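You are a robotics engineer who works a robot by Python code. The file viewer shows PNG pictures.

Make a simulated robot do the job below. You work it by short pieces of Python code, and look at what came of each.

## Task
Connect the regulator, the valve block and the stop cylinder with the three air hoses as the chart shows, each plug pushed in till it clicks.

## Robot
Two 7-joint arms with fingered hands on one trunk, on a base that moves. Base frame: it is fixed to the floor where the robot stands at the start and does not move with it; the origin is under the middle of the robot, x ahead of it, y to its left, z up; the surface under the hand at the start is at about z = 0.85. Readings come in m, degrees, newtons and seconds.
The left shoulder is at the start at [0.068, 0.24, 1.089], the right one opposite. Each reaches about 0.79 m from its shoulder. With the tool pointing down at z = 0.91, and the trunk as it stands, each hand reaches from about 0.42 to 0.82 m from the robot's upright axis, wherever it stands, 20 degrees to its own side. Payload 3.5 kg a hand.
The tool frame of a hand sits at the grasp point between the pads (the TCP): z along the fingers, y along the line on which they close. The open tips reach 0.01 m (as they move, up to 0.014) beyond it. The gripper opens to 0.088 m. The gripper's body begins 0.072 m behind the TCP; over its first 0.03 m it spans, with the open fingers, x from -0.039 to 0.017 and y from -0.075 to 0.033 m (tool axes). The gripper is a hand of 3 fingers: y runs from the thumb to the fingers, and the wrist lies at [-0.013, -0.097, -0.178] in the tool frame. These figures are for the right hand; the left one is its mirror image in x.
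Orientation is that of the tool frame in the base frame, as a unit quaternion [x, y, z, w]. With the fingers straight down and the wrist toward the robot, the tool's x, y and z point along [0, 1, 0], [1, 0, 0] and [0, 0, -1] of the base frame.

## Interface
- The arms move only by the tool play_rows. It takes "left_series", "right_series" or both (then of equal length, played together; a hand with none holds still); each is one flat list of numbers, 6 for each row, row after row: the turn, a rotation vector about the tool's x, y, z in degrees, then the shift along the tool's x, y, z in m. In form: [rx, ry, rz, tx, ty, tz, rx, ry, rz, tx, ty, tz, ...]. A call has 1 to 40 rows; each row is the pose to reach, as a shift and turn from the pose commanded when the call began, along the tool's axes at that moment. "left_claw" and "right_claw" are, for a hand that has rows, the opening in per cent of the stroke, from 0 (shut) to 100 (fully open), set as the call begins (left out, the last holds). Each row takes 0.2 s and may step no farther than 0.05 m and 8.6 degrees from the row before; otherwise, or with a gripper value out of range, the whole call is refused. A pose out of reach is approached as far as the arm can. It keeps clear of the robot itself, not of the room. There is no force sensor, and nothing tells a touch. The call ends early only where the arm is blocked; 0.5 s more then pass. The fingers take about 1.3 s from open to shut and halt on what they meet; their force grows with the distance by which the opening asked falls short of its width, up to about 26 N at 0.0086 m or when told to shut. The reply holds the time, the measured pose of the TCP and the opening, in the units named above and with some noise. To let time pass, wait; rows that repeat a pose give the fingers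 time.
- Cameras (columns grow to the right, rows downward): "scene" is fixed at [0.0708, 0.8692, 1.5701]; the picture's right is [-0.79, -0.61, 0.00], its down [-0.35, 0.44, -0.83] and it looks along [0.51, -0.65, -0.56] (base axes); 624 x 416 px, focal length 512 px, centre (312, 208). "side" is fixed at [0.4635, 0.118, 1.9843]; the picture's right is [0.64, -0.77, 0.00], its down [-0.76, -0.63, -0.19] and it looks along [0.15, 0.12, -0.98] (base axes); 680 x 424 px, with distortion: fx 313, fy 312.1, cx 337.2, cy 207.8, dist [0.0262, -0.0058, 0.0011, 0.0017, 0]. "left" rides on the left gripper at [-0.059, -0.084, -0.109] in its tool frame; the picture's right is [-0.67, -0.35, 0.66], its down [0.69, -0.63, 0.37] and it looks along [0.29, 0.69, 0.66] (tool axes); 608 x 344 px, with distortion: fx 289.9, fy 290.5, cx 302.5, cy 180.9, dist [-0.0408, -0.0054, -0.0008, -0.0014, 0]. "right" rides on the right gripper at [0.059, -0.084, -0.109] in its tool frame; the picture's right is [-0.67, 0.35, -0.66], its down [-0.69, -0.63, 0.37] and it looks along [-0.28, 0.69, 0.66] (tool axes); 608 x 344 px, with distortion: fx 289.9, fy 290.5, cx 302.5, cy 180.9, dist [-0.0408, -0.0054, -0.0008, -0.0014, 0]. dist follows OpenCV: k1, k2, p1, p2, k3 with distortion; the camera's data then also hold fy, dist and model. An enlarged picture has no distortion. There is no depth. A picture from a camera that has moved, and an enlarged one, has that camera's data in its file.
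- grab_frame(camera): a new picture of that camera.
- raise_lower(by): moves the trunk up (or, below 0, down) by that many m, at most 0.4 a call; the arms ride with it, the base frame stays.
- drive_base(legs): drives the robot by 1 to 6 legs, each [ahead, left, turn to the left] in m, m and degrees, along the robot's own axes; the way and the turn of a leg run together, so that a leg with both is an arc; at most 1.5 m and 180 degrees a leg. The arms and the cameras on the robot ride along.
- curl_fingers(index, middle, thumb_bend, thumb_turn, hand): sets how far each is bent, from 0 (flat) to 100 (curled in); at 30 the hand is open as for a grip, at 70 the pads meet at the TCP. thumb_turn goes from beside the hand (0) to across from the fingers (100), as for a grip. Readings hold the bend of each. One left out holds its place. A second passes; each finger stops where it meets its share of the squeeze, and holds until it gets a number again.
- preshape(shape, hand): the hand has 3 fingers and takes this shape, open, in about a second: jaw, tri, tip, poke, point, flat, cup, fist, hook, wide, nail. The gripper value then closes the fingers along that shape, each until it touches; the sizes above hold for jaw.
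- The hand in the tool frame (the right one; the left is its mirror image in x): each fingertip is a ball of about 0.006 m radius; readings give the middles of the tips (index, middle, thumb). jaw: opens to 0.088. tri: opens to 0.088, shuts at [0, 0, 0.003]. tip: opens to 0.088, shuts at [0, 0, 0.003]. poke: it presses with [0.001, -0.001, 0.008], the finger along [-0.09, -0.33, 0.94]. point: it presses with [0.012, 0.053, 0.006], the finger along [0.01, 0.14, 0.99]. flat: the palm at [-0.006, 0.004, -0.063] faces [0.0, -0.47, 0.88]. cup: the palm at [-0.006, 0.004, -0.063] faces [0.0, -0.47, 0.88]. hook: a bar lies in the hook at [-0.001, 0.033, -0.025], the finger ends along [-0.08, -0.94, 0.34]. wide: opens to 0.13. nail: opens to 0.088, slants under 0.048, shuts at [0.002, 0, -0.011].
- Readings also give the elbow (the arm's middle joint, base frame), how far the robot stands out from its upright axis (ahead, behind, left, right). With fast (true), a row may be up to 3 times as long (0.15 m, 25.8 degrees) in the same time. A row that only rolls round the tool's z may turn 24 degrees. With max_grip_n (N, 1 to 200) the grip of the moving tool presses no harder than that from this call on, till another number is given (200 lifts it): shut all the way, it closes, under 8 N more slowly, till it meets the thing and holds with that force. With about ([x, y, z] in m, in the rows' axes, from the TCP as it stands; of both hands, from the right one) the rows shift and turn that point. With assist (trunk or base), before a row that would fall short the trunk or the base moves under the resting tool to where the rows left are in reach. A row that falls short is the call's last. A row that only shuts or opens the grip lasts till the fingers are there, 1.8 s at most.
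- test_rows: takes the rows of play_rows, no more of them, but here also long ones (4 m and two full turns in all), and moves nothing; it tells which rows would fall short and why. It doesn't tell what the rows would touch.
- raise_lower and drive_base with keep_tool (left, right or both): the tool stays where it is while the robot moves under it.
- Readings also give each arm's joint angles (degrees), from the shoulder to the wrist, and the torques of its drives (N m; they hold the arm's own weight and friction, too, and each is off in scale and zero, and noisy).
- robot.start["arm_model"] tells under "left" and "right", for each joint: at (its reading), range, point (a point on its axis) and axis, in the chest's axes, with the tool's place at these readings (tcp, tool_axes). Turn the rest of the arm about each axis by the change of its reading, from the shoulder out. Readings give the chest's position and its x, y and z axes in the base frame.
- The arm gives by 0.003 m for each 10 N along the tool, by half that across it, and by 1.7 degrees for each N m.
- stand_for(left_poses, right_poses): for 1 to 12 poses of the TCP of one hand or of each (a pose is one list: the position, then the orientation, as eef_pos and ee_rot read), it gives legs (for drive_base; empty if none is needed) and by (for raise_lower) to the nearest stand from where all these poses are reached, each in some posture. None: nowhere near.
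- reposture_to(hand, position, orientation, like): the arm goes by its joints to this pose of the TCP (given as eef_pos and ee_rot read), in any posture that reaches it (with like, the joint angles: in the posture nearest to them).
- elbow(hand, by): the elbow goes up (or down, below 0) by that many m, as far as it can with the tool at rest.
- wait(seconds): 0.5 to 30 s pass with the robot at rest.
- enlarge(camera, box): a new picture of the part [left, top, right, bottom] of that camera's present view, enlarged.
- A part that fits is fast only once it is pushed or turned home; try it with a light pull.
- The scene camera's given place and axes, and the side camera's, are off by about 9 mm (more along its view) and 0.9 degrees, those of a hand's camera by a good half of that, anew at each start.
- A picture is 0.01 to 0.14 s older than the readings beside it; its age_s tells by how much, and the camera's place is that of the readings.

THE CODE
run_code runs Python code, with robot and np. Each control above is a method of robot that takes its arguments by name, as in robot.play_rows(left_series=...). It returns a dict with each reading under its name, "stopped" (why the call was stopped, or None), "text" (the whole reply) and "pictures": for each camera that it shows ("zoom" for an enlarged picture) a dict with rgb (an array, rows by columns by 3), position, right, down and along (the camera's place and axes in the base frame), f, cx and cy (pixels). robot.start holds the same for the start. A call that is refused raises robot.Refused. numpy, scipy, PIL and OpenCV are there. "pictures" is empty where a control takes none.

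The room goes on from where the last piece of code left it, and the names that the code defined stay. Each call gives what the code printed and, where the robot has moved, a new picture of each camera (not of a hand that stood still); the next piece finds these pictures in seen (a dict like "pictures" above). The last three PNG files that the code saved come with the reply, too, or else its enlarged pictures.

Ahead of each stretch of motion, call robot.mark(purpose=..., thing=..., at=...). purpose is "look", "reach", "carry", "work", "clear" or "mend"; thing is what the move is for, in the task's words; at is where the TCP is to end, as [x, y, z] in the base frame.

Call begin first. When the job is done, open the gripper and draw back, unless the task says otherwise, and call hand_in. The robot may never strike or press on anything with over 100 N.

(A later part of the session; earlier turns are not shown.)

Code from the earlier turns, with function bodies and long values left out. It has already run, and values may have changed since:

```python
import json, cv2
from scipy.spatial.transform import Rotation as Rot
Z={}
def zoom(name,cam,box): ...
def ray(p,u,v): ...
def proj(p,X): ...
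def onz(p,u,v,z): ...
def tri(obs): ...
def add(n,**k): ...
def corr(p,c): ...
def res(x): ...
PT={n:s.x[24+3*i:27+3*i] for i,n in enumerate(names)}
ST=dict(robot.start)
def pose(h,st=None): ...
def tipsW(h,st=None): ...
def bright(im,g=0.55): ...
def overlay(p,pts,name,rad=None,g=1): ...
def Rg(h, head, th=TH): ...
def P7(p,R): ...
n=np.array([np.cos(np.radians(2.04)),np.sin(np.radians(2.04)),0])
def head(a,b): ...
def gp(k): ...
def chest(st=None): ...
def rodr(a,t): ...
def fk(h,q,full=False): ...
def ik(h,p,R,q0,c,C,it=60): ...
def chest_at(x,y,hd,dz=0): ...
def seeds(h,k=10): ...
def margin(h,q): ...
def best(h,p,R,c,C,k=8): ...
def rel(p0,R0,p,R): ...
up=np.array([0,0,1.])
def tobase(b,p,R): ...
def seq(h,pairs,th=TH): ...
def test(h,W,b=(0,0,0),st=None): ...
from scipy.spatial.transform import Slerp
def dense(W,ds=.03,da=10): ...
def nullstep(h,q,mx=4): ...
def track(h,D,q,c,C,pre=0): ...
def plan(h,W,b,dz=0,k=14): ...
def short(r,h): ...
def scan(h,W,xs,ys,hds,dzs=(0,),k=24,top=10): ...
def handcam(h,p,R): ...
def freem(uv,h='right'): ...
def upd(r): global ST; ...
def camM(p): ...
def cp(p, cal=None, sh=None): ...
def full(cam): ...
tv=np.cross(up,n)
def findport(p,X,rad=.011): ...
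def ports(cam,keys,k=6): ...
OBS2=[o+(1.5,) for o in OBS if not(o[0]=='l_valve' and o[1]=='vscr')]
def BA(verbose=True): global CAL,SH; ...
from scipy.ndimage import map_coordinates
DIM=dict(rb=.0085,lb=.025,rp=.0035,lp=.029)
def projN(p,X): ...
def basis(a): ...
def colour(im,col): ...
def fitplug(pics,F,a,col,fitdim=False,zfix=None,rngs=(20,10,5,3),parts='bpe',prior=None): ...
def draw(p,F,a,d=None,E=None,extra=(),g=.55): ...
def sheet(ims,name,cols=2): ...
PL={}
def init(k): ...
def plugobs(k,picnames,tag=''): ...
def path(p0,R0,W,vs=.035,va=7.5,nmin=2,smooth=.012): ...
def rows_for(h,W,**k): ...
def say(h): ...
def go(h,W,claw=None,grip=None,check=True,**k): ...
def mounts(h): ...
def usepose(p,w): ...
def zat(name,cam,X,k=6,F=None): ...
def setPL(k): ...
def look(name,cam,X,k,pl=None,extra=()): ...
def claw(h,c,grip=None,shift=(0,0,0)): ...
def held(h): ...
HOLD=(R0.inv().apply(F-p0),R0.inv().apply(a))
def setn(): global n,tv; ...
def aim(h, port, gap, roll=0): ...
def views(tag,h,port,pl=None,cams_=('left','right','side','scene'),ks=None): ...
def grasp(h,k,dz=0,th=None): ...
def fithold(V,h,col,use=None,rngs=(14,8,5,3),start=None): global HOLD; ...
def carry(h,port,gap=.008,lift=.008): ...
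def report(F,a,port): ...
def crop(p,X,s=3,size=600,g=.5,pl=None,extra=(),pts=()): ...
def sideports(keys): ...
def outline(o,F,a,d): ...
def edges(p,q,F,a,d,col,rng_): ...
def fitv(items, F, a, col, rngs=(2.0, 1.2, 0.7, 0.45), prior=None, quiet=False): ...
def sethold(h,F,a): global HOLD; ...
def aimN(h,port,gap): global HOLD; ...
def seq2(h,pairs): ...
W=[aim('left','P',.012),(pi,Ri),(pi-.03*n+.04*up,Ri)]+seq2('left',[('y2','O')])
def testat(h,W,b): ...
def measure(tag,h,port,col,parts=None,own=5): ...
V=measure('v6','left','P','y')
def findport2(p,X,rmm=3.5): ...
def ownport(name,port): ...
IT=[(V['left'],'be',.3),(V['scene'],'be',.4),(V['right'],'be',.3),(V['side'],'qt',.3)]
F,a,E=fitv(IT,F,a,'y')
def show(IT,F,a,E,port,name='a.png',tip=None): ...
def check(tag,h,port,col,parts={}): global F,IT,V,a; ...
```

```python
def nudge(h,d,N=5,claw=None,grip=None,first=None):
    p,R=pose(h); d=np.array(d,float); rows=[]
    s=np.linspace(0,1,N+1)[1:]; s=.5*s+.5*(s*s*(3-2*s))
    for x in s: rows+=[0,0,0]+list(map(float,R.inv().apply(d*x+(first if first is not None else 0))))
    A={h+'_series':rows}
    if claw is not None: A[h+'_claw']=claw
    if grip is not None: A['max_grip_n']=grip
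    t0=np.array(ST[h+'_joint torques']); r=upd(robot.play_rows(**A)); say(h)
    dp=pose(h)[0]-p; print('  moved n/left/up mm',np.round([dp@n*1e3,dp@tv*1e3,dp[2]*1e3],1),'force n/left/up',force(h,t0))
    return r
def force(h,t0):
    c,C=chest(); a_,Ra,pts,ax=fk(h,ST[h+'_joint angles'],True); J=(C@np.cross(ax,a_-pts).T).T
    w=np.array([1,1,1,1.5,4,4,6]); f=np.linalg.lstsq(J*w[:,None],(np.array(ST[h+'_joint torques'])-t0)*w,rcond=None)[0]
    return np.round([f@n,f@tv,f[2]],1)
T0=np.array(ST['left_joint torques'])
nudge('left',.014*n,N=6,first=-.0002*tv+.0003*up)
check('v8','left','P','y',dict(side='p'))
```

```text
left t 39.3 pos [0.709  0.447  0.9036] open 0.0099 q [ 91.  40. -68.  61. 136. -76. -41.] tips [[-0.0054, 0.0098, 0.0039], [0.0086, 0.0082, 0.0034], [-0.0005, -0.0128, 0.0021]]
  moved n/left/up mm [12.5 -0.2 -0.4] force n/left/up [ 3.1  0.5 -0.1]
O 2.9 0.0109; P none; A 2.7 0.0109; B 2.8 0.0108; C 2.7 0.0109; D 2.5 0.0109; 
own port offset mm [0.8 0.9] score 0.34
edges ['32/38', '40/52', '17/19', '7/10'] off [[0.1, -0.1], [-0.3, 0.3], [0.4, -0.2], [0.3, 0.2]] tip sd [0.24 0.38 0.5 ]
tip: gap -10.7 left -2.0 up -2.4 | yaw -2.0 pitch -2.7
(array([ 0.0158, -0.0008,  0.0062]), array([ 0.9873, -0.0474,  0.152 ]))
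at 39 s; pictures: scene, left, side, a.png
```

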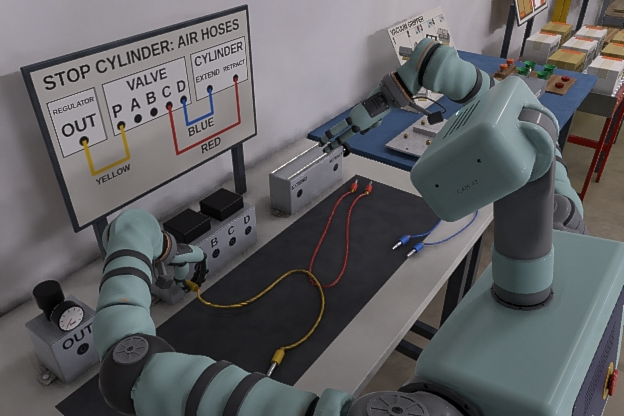

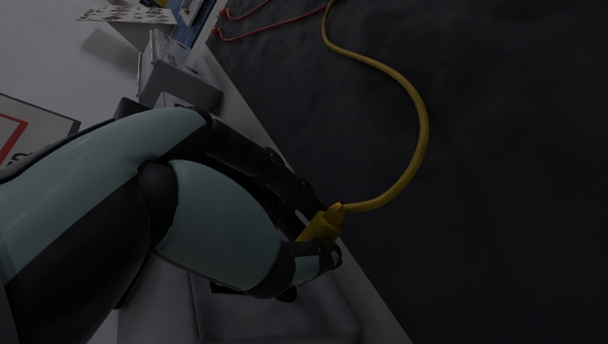

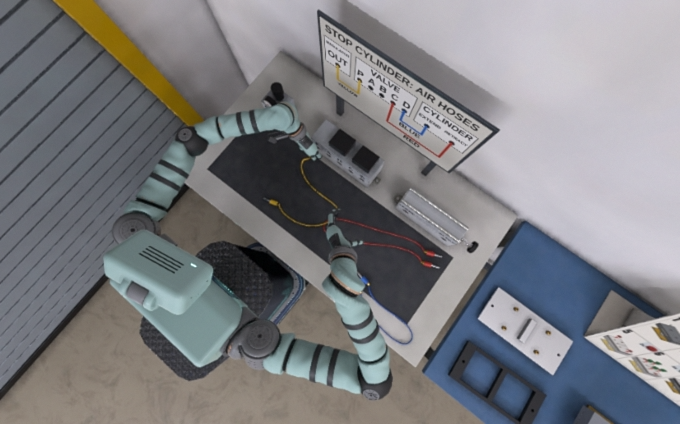

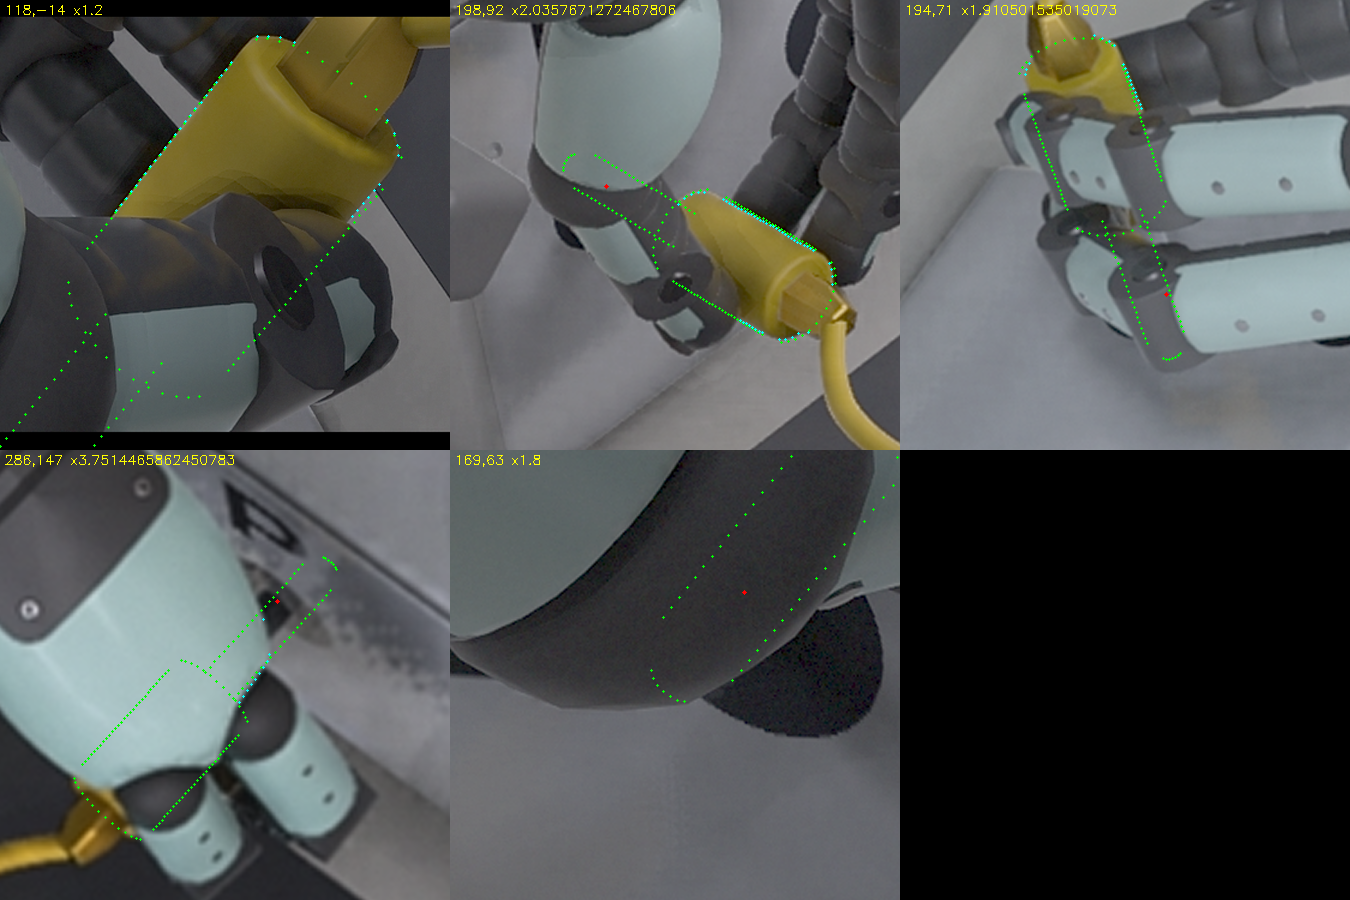

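```python
nudge('left',.020*n,N=7,claw=0,grip=20); print(force('left',T0))
def seat(tag,h,port,col,fix=True):
    global V,F,a
    o='right' if h=='left' else 'left'; F,a=held(h); X=PT[port]-.012*n
    V={h:zat(tag+h,h,X,4)}
    for c in(o,'side','scene'): V[c]=zat(tag+c,c,X,6)
    IT=[(V[c],'be',1. if c==h else .4) for c in(h,'scene',o,'side') if V[c] is not None]
    pr=lambda FF,aa:np.array([(FF-PT[port])@tv/.0005,(FF-PT[port])[2]/.0005,aa@tv/.02,aa[2]/.02])
    F0=PT[port]+n*min(0,(F-PT[port])@n)
    F,a,E=fitv(IT,F0,n,col,rngs=(4,2.5,1.2,.7),prior=pr); print('shoulder gap mm %.1f'%((PT[port]-F)@n*1e3)); report(F,a,port)
    show(IT,F,a,E,port)
seat('v9','left','P','y')
```

```text
left t 41.0 pos [0.7275 0.4458 0.9046] open 0.0101 q [ 92.  36. -67.  51. 138. -80. -44.] tips [[-0.0066, 0.0089, 0.0024], [0.0077, 0.0084, 0.0016], [-0.0028, -0.0123, 0.0019]]
  moved n/left/up mm [18.4 -1.9  1. ] force n/left/up [7.  0.9 1.9]
[10.1  1.6  1.8]
edges ['27/33', '40/54', '23/29', '9/26'] off [[-1.6, 1.5], [-0.2, 0.4], [0.1, -0.8], [1.2, 0.8]] tip sd [0.28 0.35 0.41]
shoulder gap mm 3.6
tip: gap -26.1 left -0.8 up -1.4 | yaw 0.7 pitch -0.6
at 41 s; pictures: scene, left, side, a.png
```

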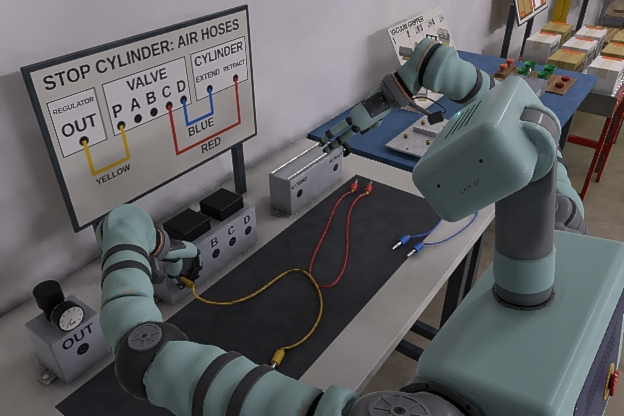

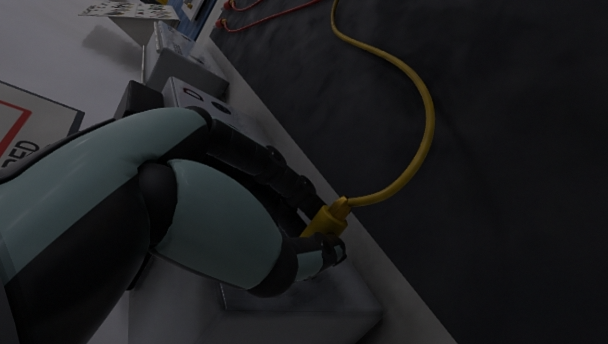

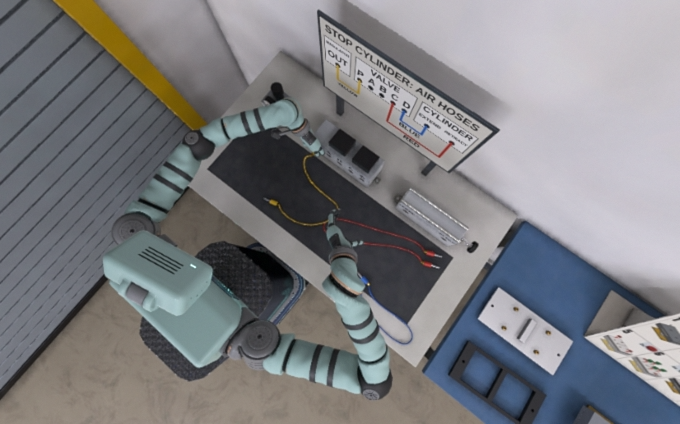

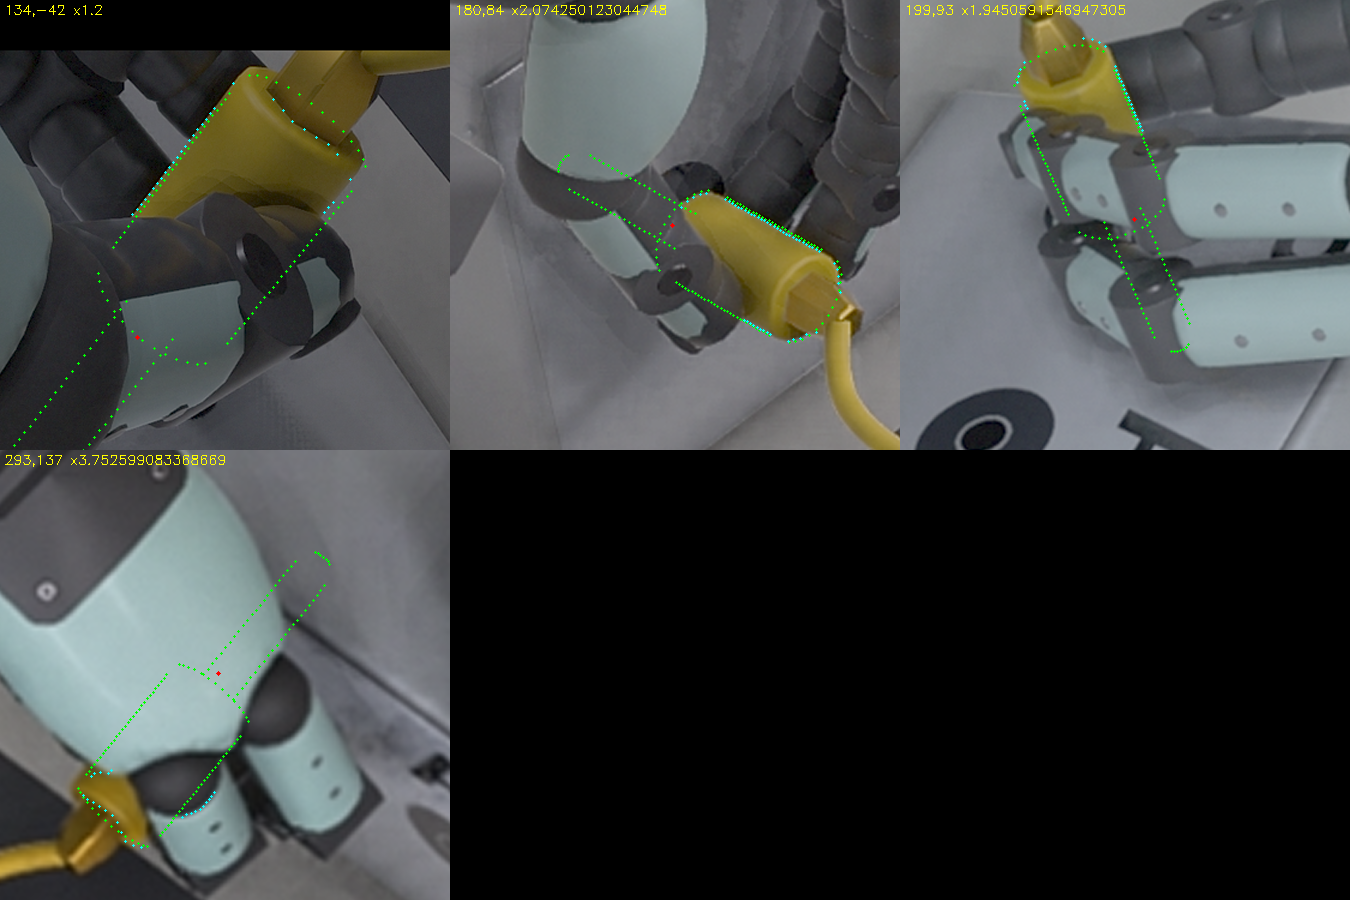

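```python
nudge('left',.005*n,N=4,claw=0,grip=26); print(force('left',T0))
seat('v10','left','P','y')
```

```text
left t 42.3 pos [0.7302 0.4457 0.9045] open 0.0079 q [ 92.  34. -67.  48. 139. -81. -46.] tips [[-0.008, 0.0091, 0.0026], [0.012, 0.0064, 0.0016], [-0.0028, -0.0123, 0.0019]]
  moved n/left/up mm [ 2.7 -0.2 -0.1] force n/left/up [ 6.7 -2.   0.5]
[16.9 -0.2  2.3]
edges ['25/32', '39/55', '23/27', '14/21'] off [[-1.5, 1.2], [0.1, 0.3], [0.2, -0.4], [0.4, 0.2]] tip sd [0.28 0.35 0.42]
shoulder gap mm 2.1
tip: gap -27.6 left -0.2 up -0.6 | yaw 0.3 pitch -0.0
at 42 s; pictures: scene, side, a.png
```

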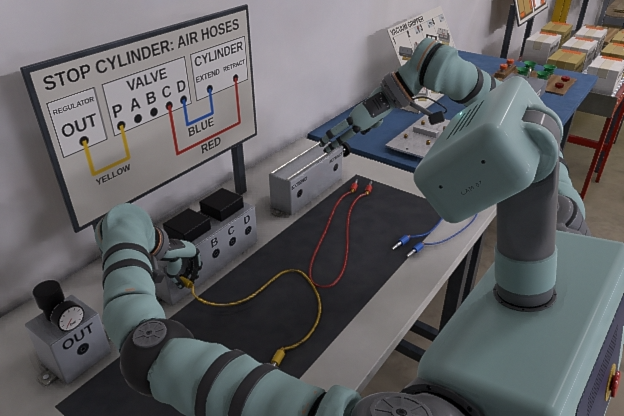

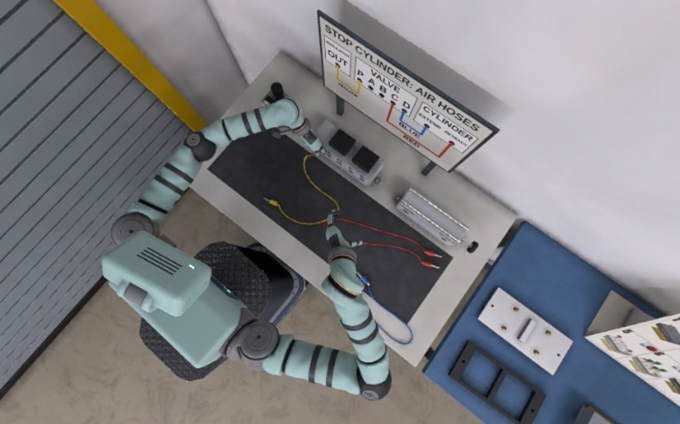

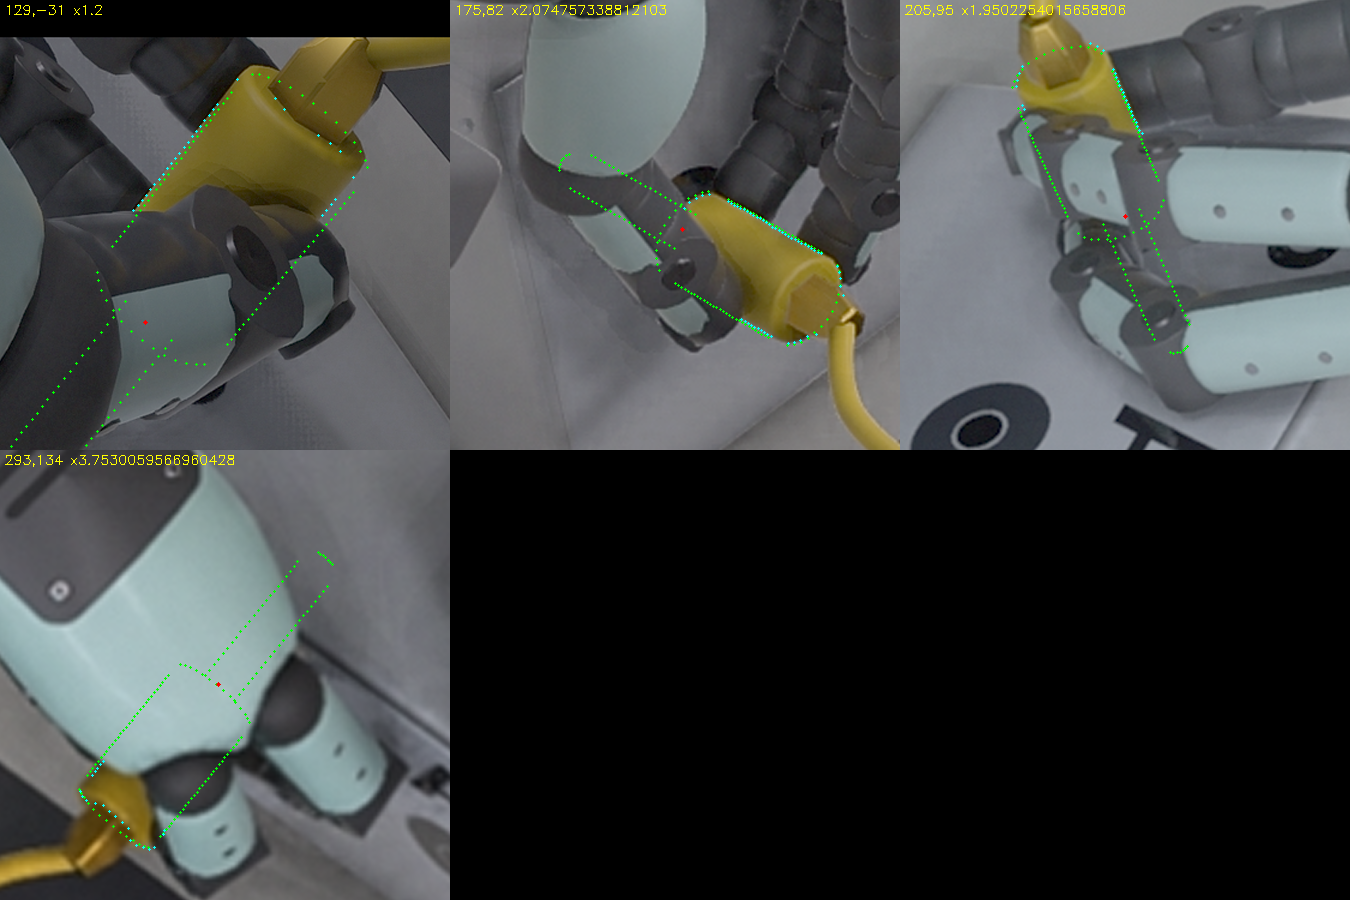

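```python
Vp=V
nudge('left',.003*n,N=3); print(force('left',T0))
seat('v11','left','P','y')
def cmp(VA,VB,X,cs=('scene','side','right'),name='b.png'):
    ims=[]
    for W_ in(VA,VB):
        for c in cs:
            q=cp(W_[c]); k=q['f']/np.linalg.norm(q['position']-X)/1e3; ims.append(crop(W_[c],X,10/k,size=450,extra=[X],g=.6))
    sheet(ims,name,len(cs))
cmp(Vp,V,PT['P']-.0275*n)
```

```text
left t 43.1 pos [0.7316 0.4458 0.9044] open 0.0085 q [ 93.  34. -66.  46. 139. -82. -46.] tips [[-0.0029, 0.009, 0.0026], [0.0077, 0.0076, 0.0027], [-0.0047, -0.0119, 0.0014]]
  moved n/left/up mm [ 1.4  0.  -0.1] force n/left/up [ 3.4  0.5 -2.1]
[20.4  0.5  0.2]
edges ['26/34', '36/55', '31/46', '14/32'] off [[-0.9, -0.1], [0.2, 0.2], [-0.0, -0.5], [0.4, -0.0]] tip sd [0.28 0.31 0.36]
shoulder gap mm 1.0
tip: gap -28.7 left 0.1 up -1.0 | yaw 1.1 pitch -0.5
at 43 s; pictures: scene, side, a.png, b.png
```

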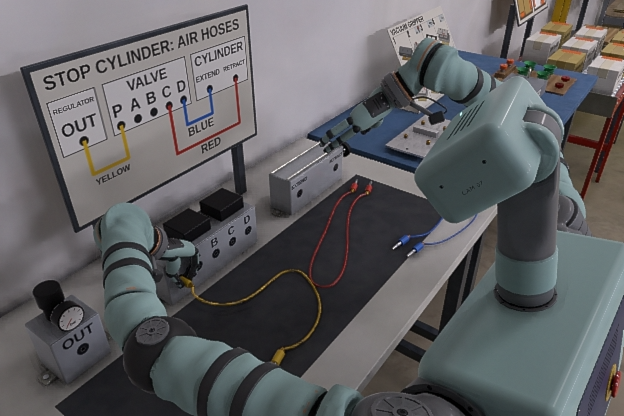

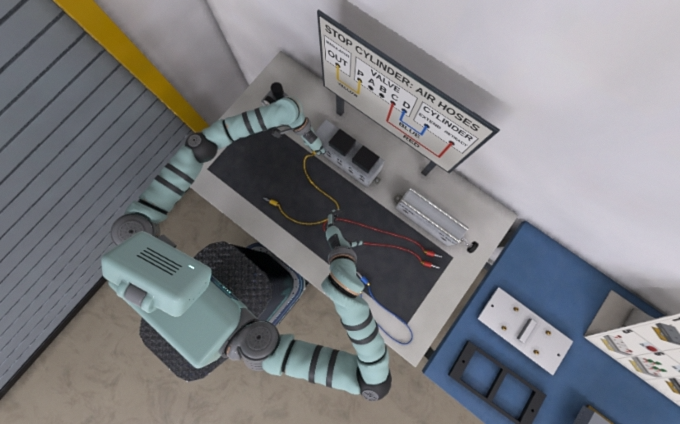

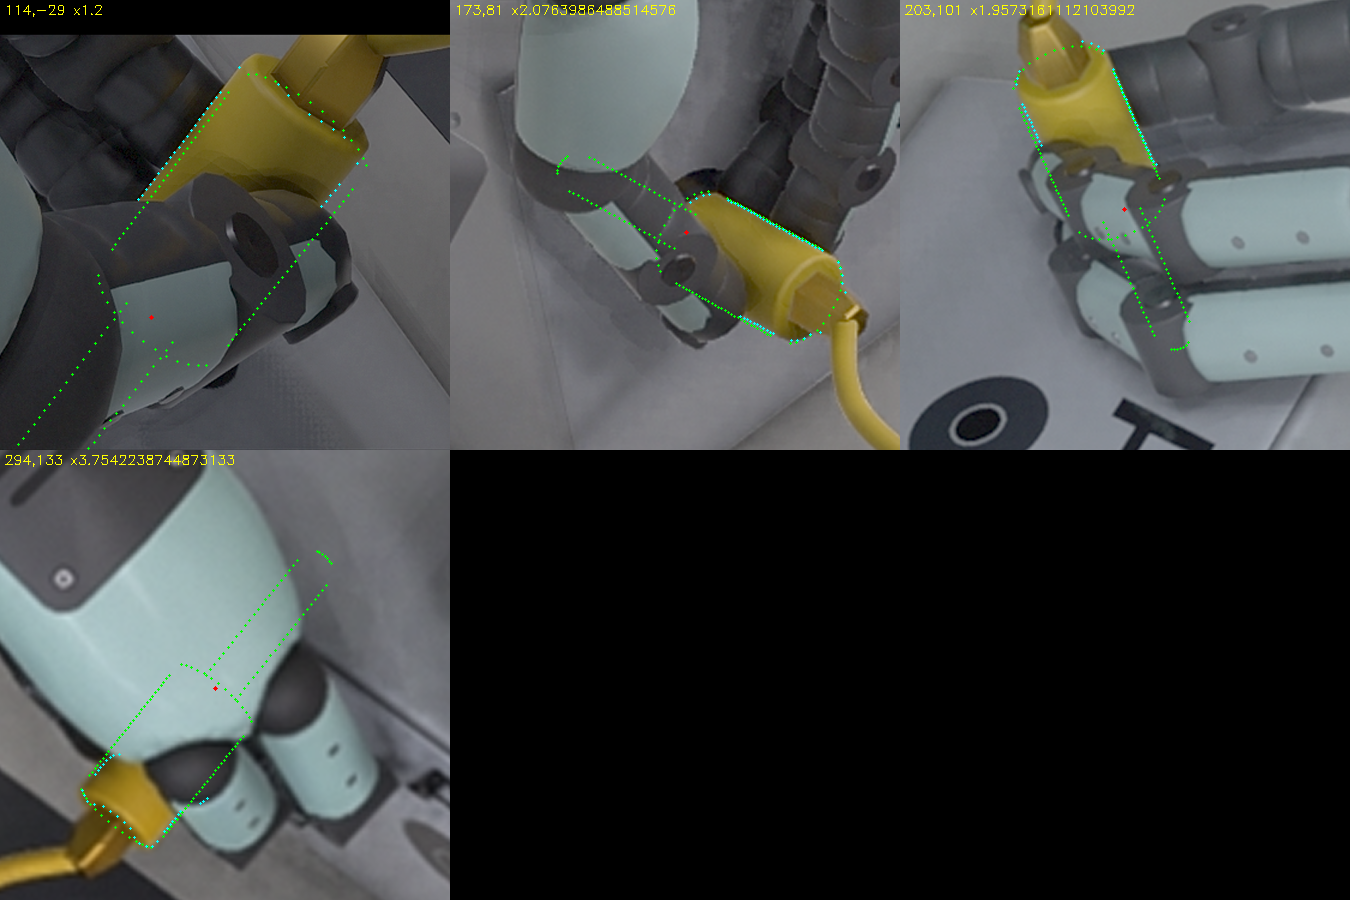

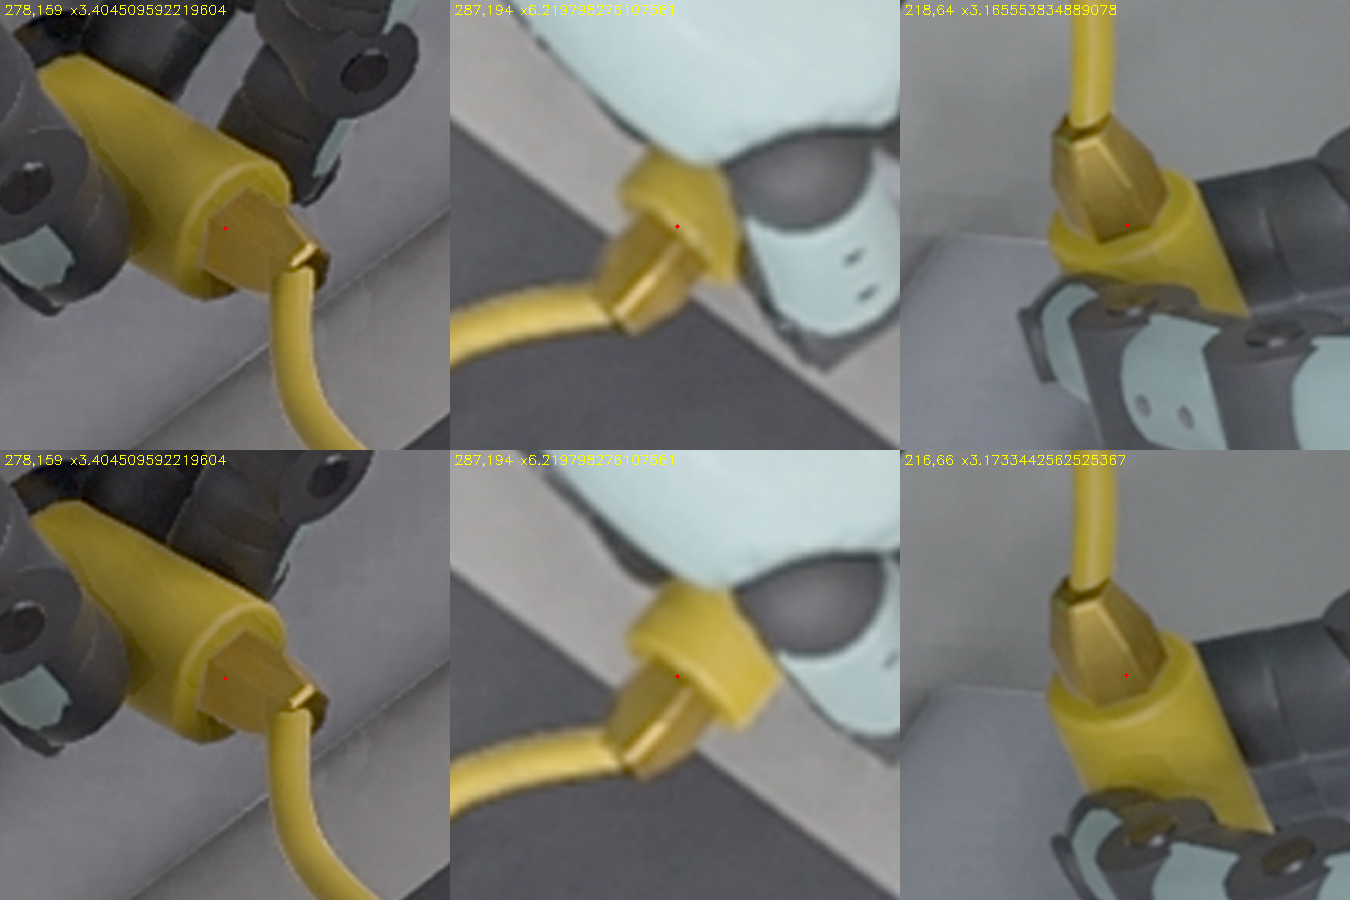

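```python
Vp=V
nudge('left',-.014*n,N=5); print(force('left',T0))
seat('v12','left','P','y')
cmp(Vp,V,PT['P']-.0275*n)
```

```text
left t 44.3 pos [0.729  0.4473 0.9036] open 0.0075 q [ 92.  37. -67.  54. 137. -79. -43.] tips [[-0.0022, 0.0093, 0.0028], [0.0091, 0.0076, 0.0036], [-0.003, -0.0121, 0.0019]]
  moved n/left/up mm [-2.5  1.6 -0.8] force n/left/up [-32.1   1.9  -1.7]
[-12.1   1.6  -1.5]
edges ['23/30', '36/51', '27/38', '18/26'] off [[-0.5, 1.7], [-0.2, 0.6], [0.6, -0.7], [1.4, 1.2]] tip sd [0.28 0.33 0.39]
shoulder gap mm 0.8
tip: gap -28.9 left -0.8 up -0.8 | yaw -0.2 pitch 0.6
at 44 s; pictures: scene, right, left, side, a.png, b.png
```

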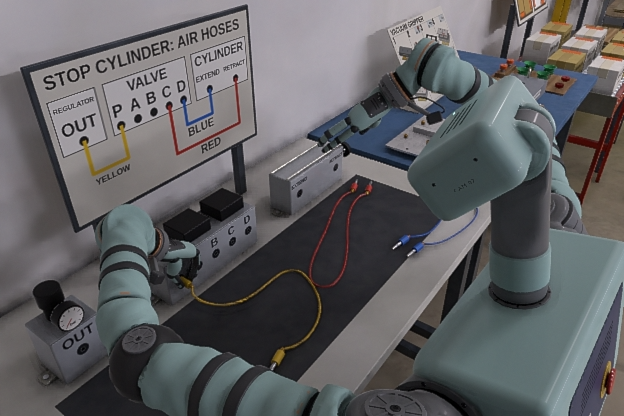

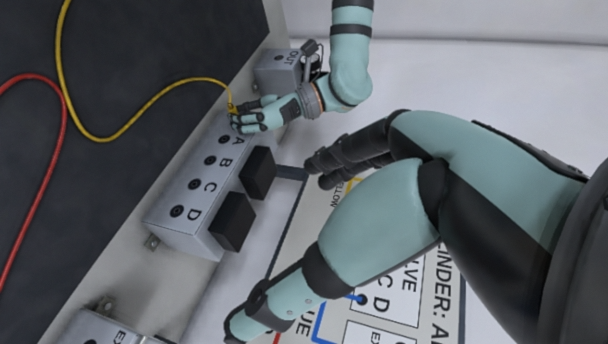

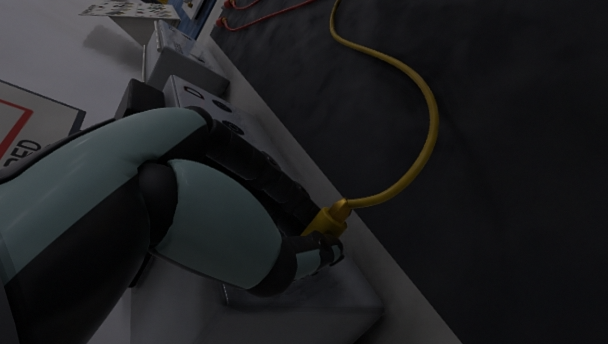

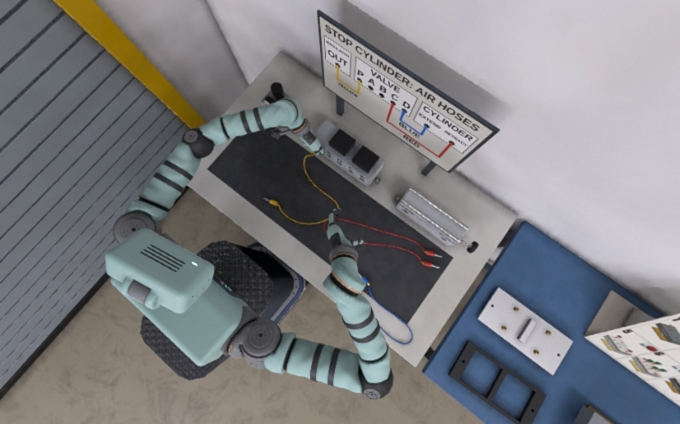

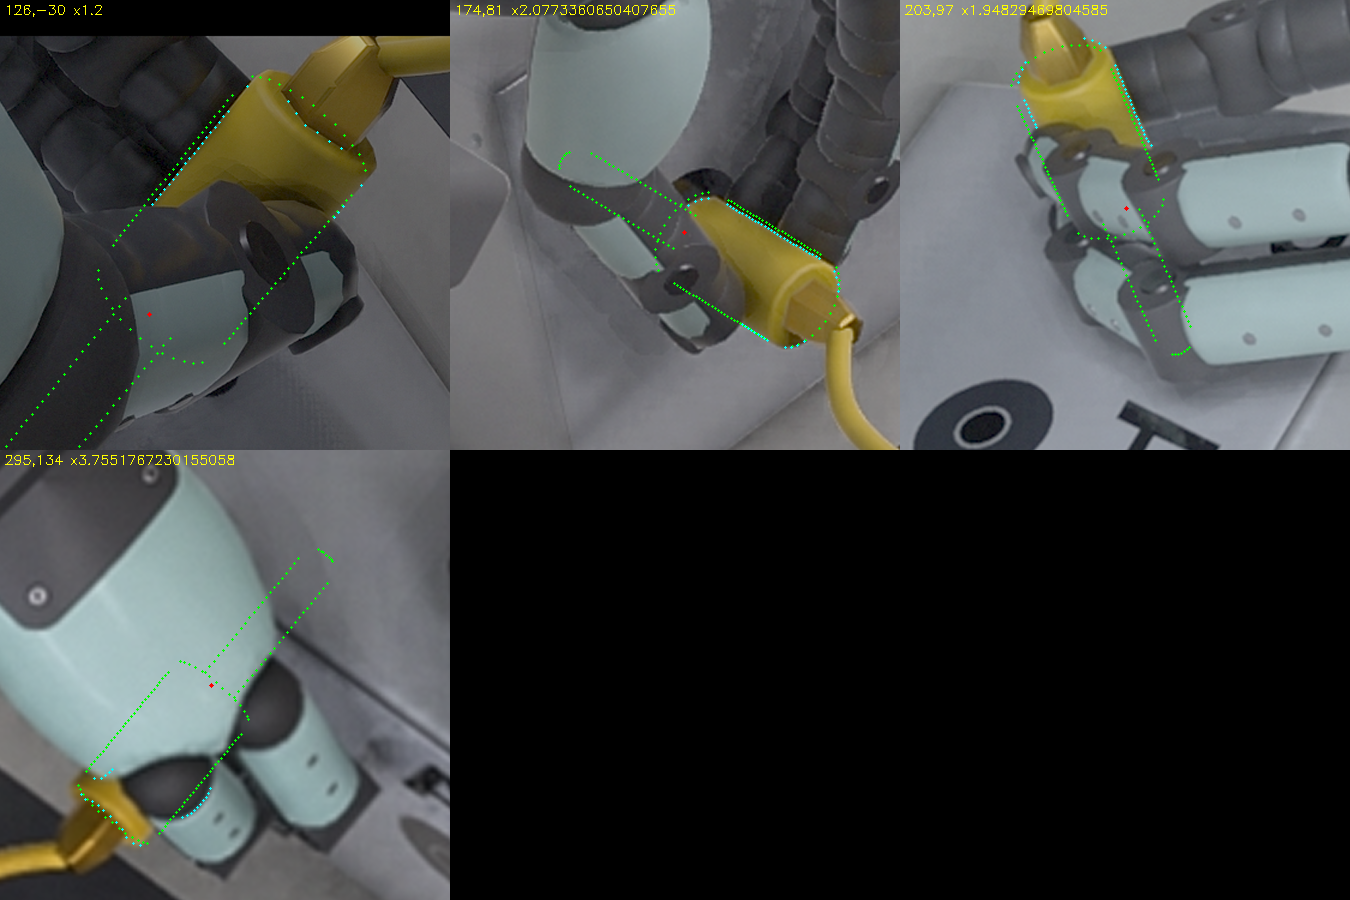

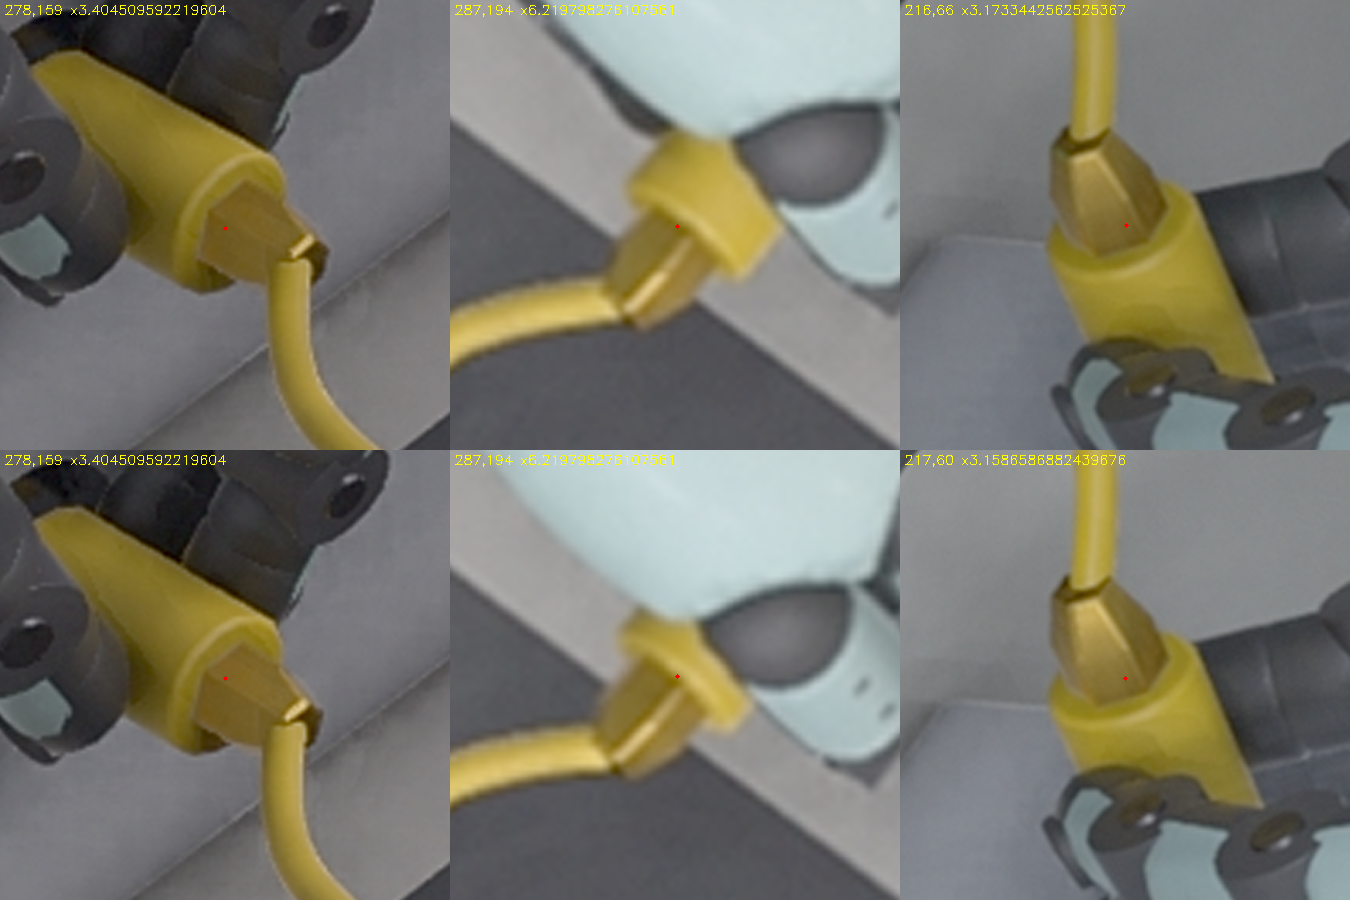

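```python
def locate(k,tag,cs=('side','scene','left','right'),rngs=(6,4,2,1,.6),zs={}):
    F,a=PL[k]; pics=[zat(f'{tag}_{c}',c,F,zs.get(c,6)) for c in cs]; pics=[p for p in pics if p is not None]
    IT=[(p,'bepqt',.6) for p in pics]
    F,a,E=fitv(IT,F,a,k[0],rngs=rngs,prior=lambda FF,aa:np.array([aa[2]/.005,(FF[2]-ZAX)/.0007]))
    print(k,F,(F-PL[k][0])*1e3,'head',np.degrees(np.arctan2(a[1],a[0]))); PL[k]=(F,a); show(IT,F,a,E,None)
ZAX=PT['y2c'][2]; print(ZAX); setPL('y2')
locate('y2','w1',('side','scene','right'))
```

```text
0.857906526655346
edges ['136/139', '68/104'] off [[-0.4, 0.1], [-0.0, 0.2]] tip sd [0.45 0.45 0.56]
y2 [0.4852 0.4607 0.8571] [ 0.6184  0.7179 -0.8499] head 105.83131765579029
at 44 s; pictures: a.png
```

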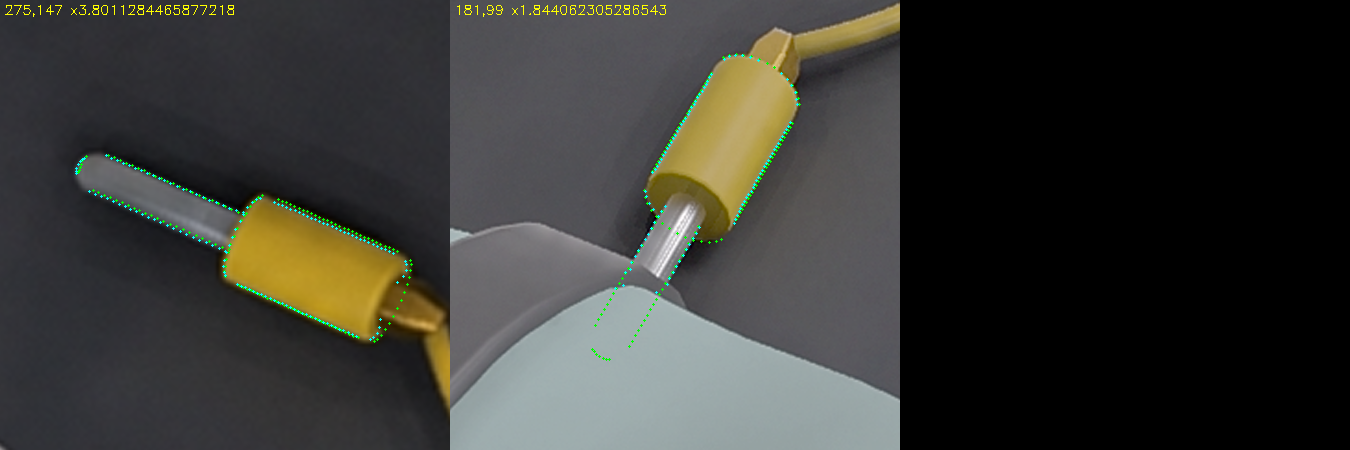

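```python
DIM.update(rb=.0075,lb=.0252)
BACK=.0185; TH=5
pg,Rgp=grasp('left','y2'); print(pg)
robot.mark(purpose='clear',thing='yellow hose plug in port P',at=list(map(float,pose('left')[0]-.03*n+.04*up)))
nudge('left',.002*n,N=4,claw=33)
p0,R0=pose('left'); mid=Slerp([0,1],Rot.concatenate([R0,Rgp]))
robot.mark(purpose='reach',thing='second yellow hose plug',at=list(map(float,pg)))
r=go('left',[(p0-.012*n+.03*up,R0),(p0-.07*n+.04*up,mid(.2)),(np.r_[(p0+.88*(pg-p0))[:2],.915],mid(.93)),(pg+.02*up,Rgp)],vs=.03,va=8)
if r:
    locate('y2','w2',zs=dict(left=3))
    ims=[look('pp_'+c,c,PT['P']-.015*n,6,(PT['P']-.001*n,n)) for c in('right','side','scene')]; sheet(ims,'b.png')
```

```text
[0.4902 0.4429 0.8601]
left t 46.2 pos [0.7256 0.4462 0.903 ] open 0.0305 q [ 92.  36. -67.  53. 137. -80. -44.] tips [[-0.0049, 0.0191, 0.0026], [0.0092, 0.0208, 0.0025], [-0.0015, -0.0209, 0.0024]]
  moved n/left/up mm [-3.4 -1.  -0.6] force n/left/up [11.6 -1.2  1.9]
left t 49.9 pos [0.4912 0.4413 0.8819] open 0.0305 q [ 123.   37. -107.  129.   99. -100.  166.] tips [[-0.0049, 0.0191, 0.0026], [0.0092, 0.0208, 0.0025], [-0.0015, -0.0209, 0.0024]]
  err mm [ 0.9934 -1.5985  1.8434] deg [ 0.0853 -0.048   0.4488] 17 rows
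edges ['45/80', '0/0', '52/57'] off [[-0.4, 0.8], [0.0, -0.0], [1.1, 0.3]] tip sd [0.38 0.39 0.47]
y2 [0.4862 0.4619 0.8562] [ 1.0837  1.1717 -0.8305] head 105.08362415727368
at 50 s; pictures: scene, left, side, a.png, b.png
```

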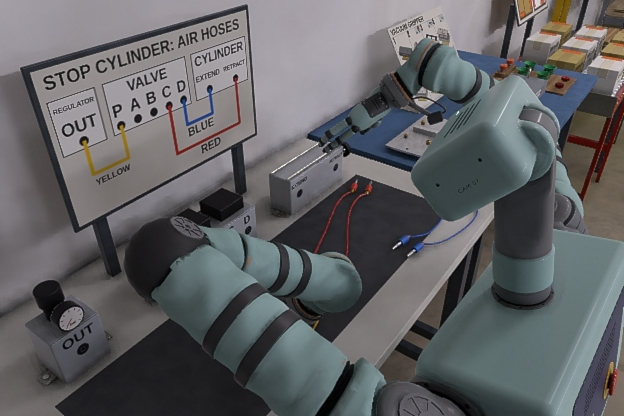

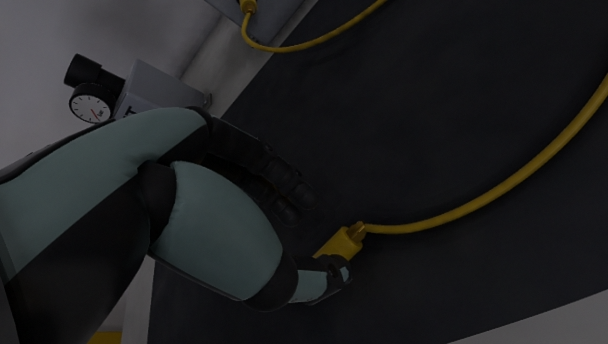

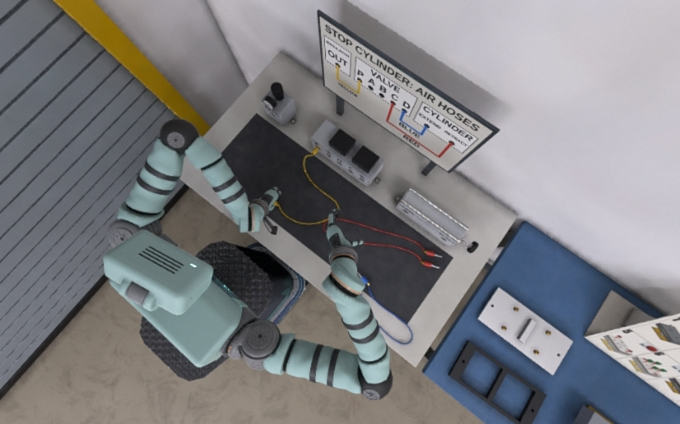

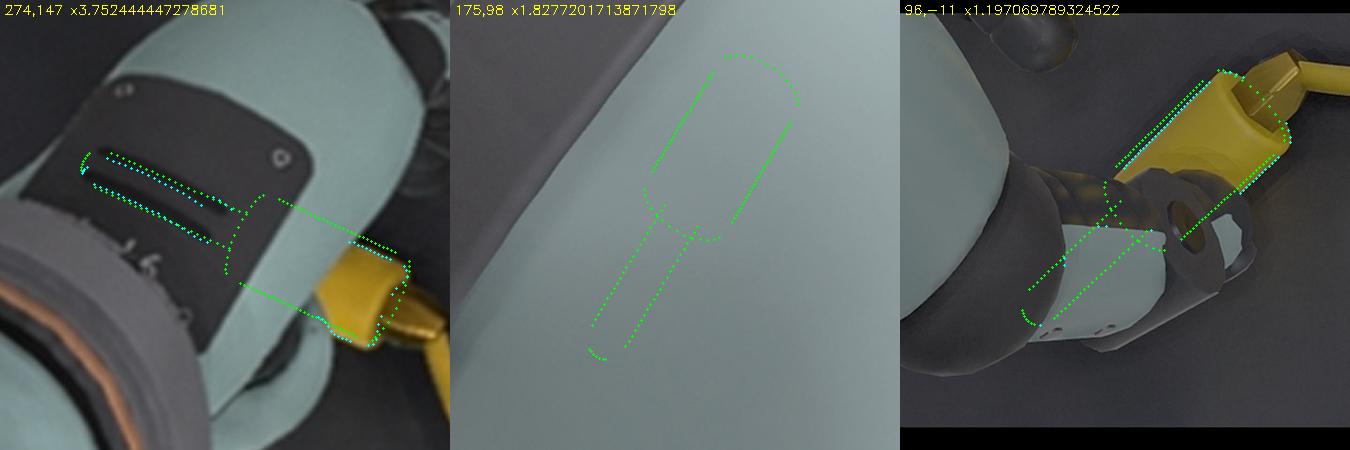

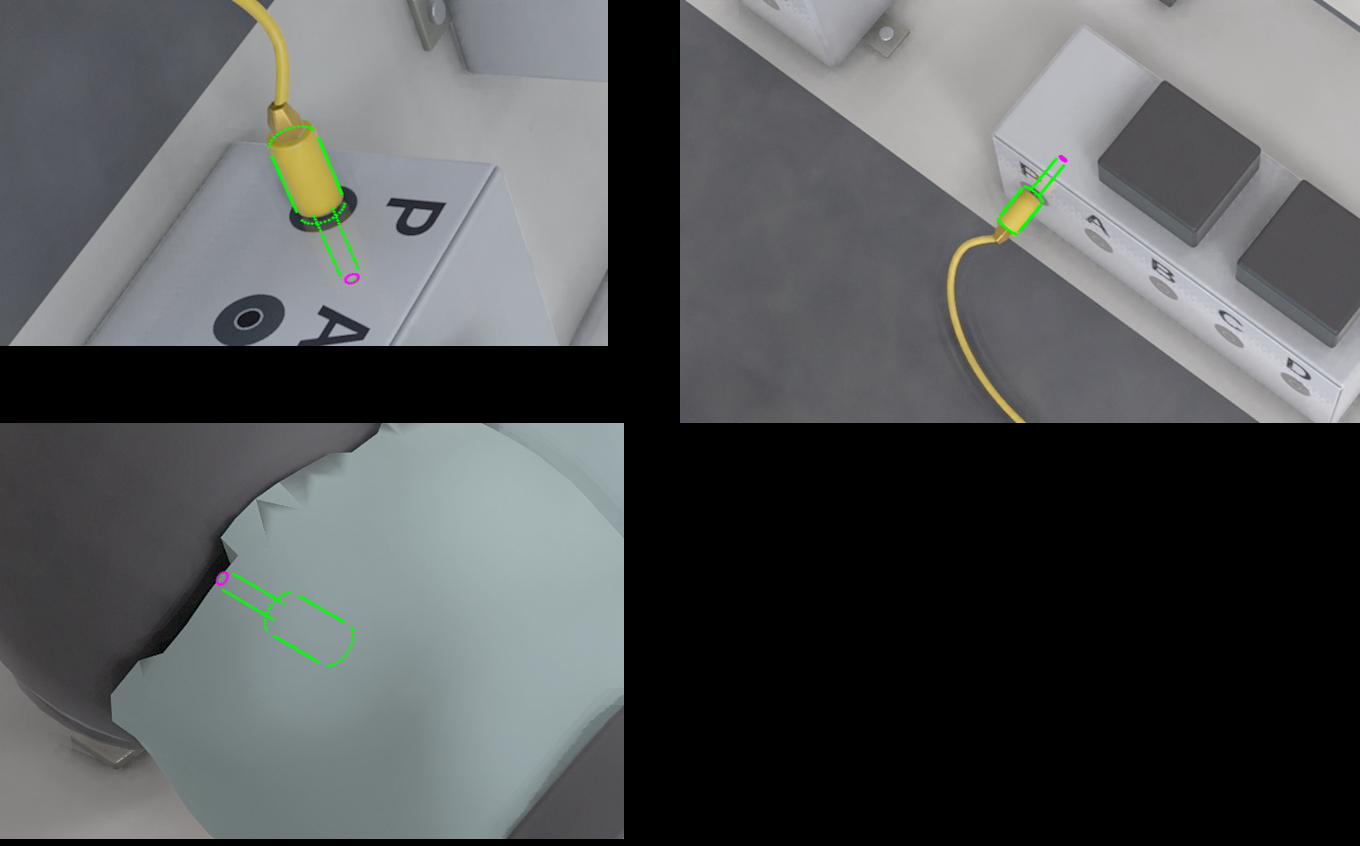

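```python
def depth(port,col,cs,tag):
    for c in cs:
        if c in('left','right'): ports(c,[k for k in 'OPABCDER' if abs(PT[k][1]-PT[port][1])<.23 and k!=port])
    BA(0)
    IT=[(zat(tag+c,c,PT[port]-.015*n,6),'be',.3) for c in cs]; IT=[i for i in IT if i[0] is not None]
    pr=lambda FF,aa:np.array([(FF-PT[port])@tv/.0005,(FF-PT[port])[2]/.0005,aa@tv/.02,aa[2]/.02])
    F,a,E=fitv(IT,PT[port]-.001*n,n,col,rngs=(3,2,1.2,.7),prior=pr); print(port,'shoulder gap mm %.1f'%((PT[port]-F)@n*1e3),'yaw %.1f pitch %.1f'%(np.degrees(a@tv),np.degrees(a[2])))
    show(IT,F,a,E,port,name=f'd_{port}.png')
depth('P','y',('right','side'),'dP')
def own(h,k,tag,a0=None):
    F,a=PL[k]; a=a if a0 is None else a0; p=zat(tag,h,F-.012*a,3.5); usepose(p,1); p['shot']=None
    F1,a1,E=fitv([(p,'be',.01)],F,a,k[0],rngs=(4,2.5,1.2,.6),prior=lambda FF,aa:np.r_[aa[2]/.005,(FF[2]-ZAX)/.0007,np.cross(aa,a)[2]/.02])
    print('own',F1,(F1-F)*1e3,np.degrees(np.arctan2(a1[1],a1[0]))); show([(p,)],F1,a1,E,None); return F1,a1
PL['y2']=(np.array([.4852,.4607,.8575]),np.array([np.cos(np.radians(105.8)),np.sin(np.radians(105.8)),0]))
o=own('left','y2','o1')
```

```text
O 1.1 0.0109; A 2.0 0.0109; B 2.1 0.0109; C 2.2 0.0109; D 2.1 0.0109; 
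edges ['79/80', '80/87'] off [[0.2, -0.3], [0.2, 0.3]] tip sd [0.28 0.41 0.46]
P shoulder gap mm 2.5 yaw -0.2 pitch 1.1
edges ['51/51'] off [[0.0, 0.0]] tip sd [0.27 0.21 0.34]
own [0.485  0.4608 0.8559] [-0.2058  0.1457 -1.6343] 106.31089002888187
at 50 s; pictures: d_P.png, a.png
```

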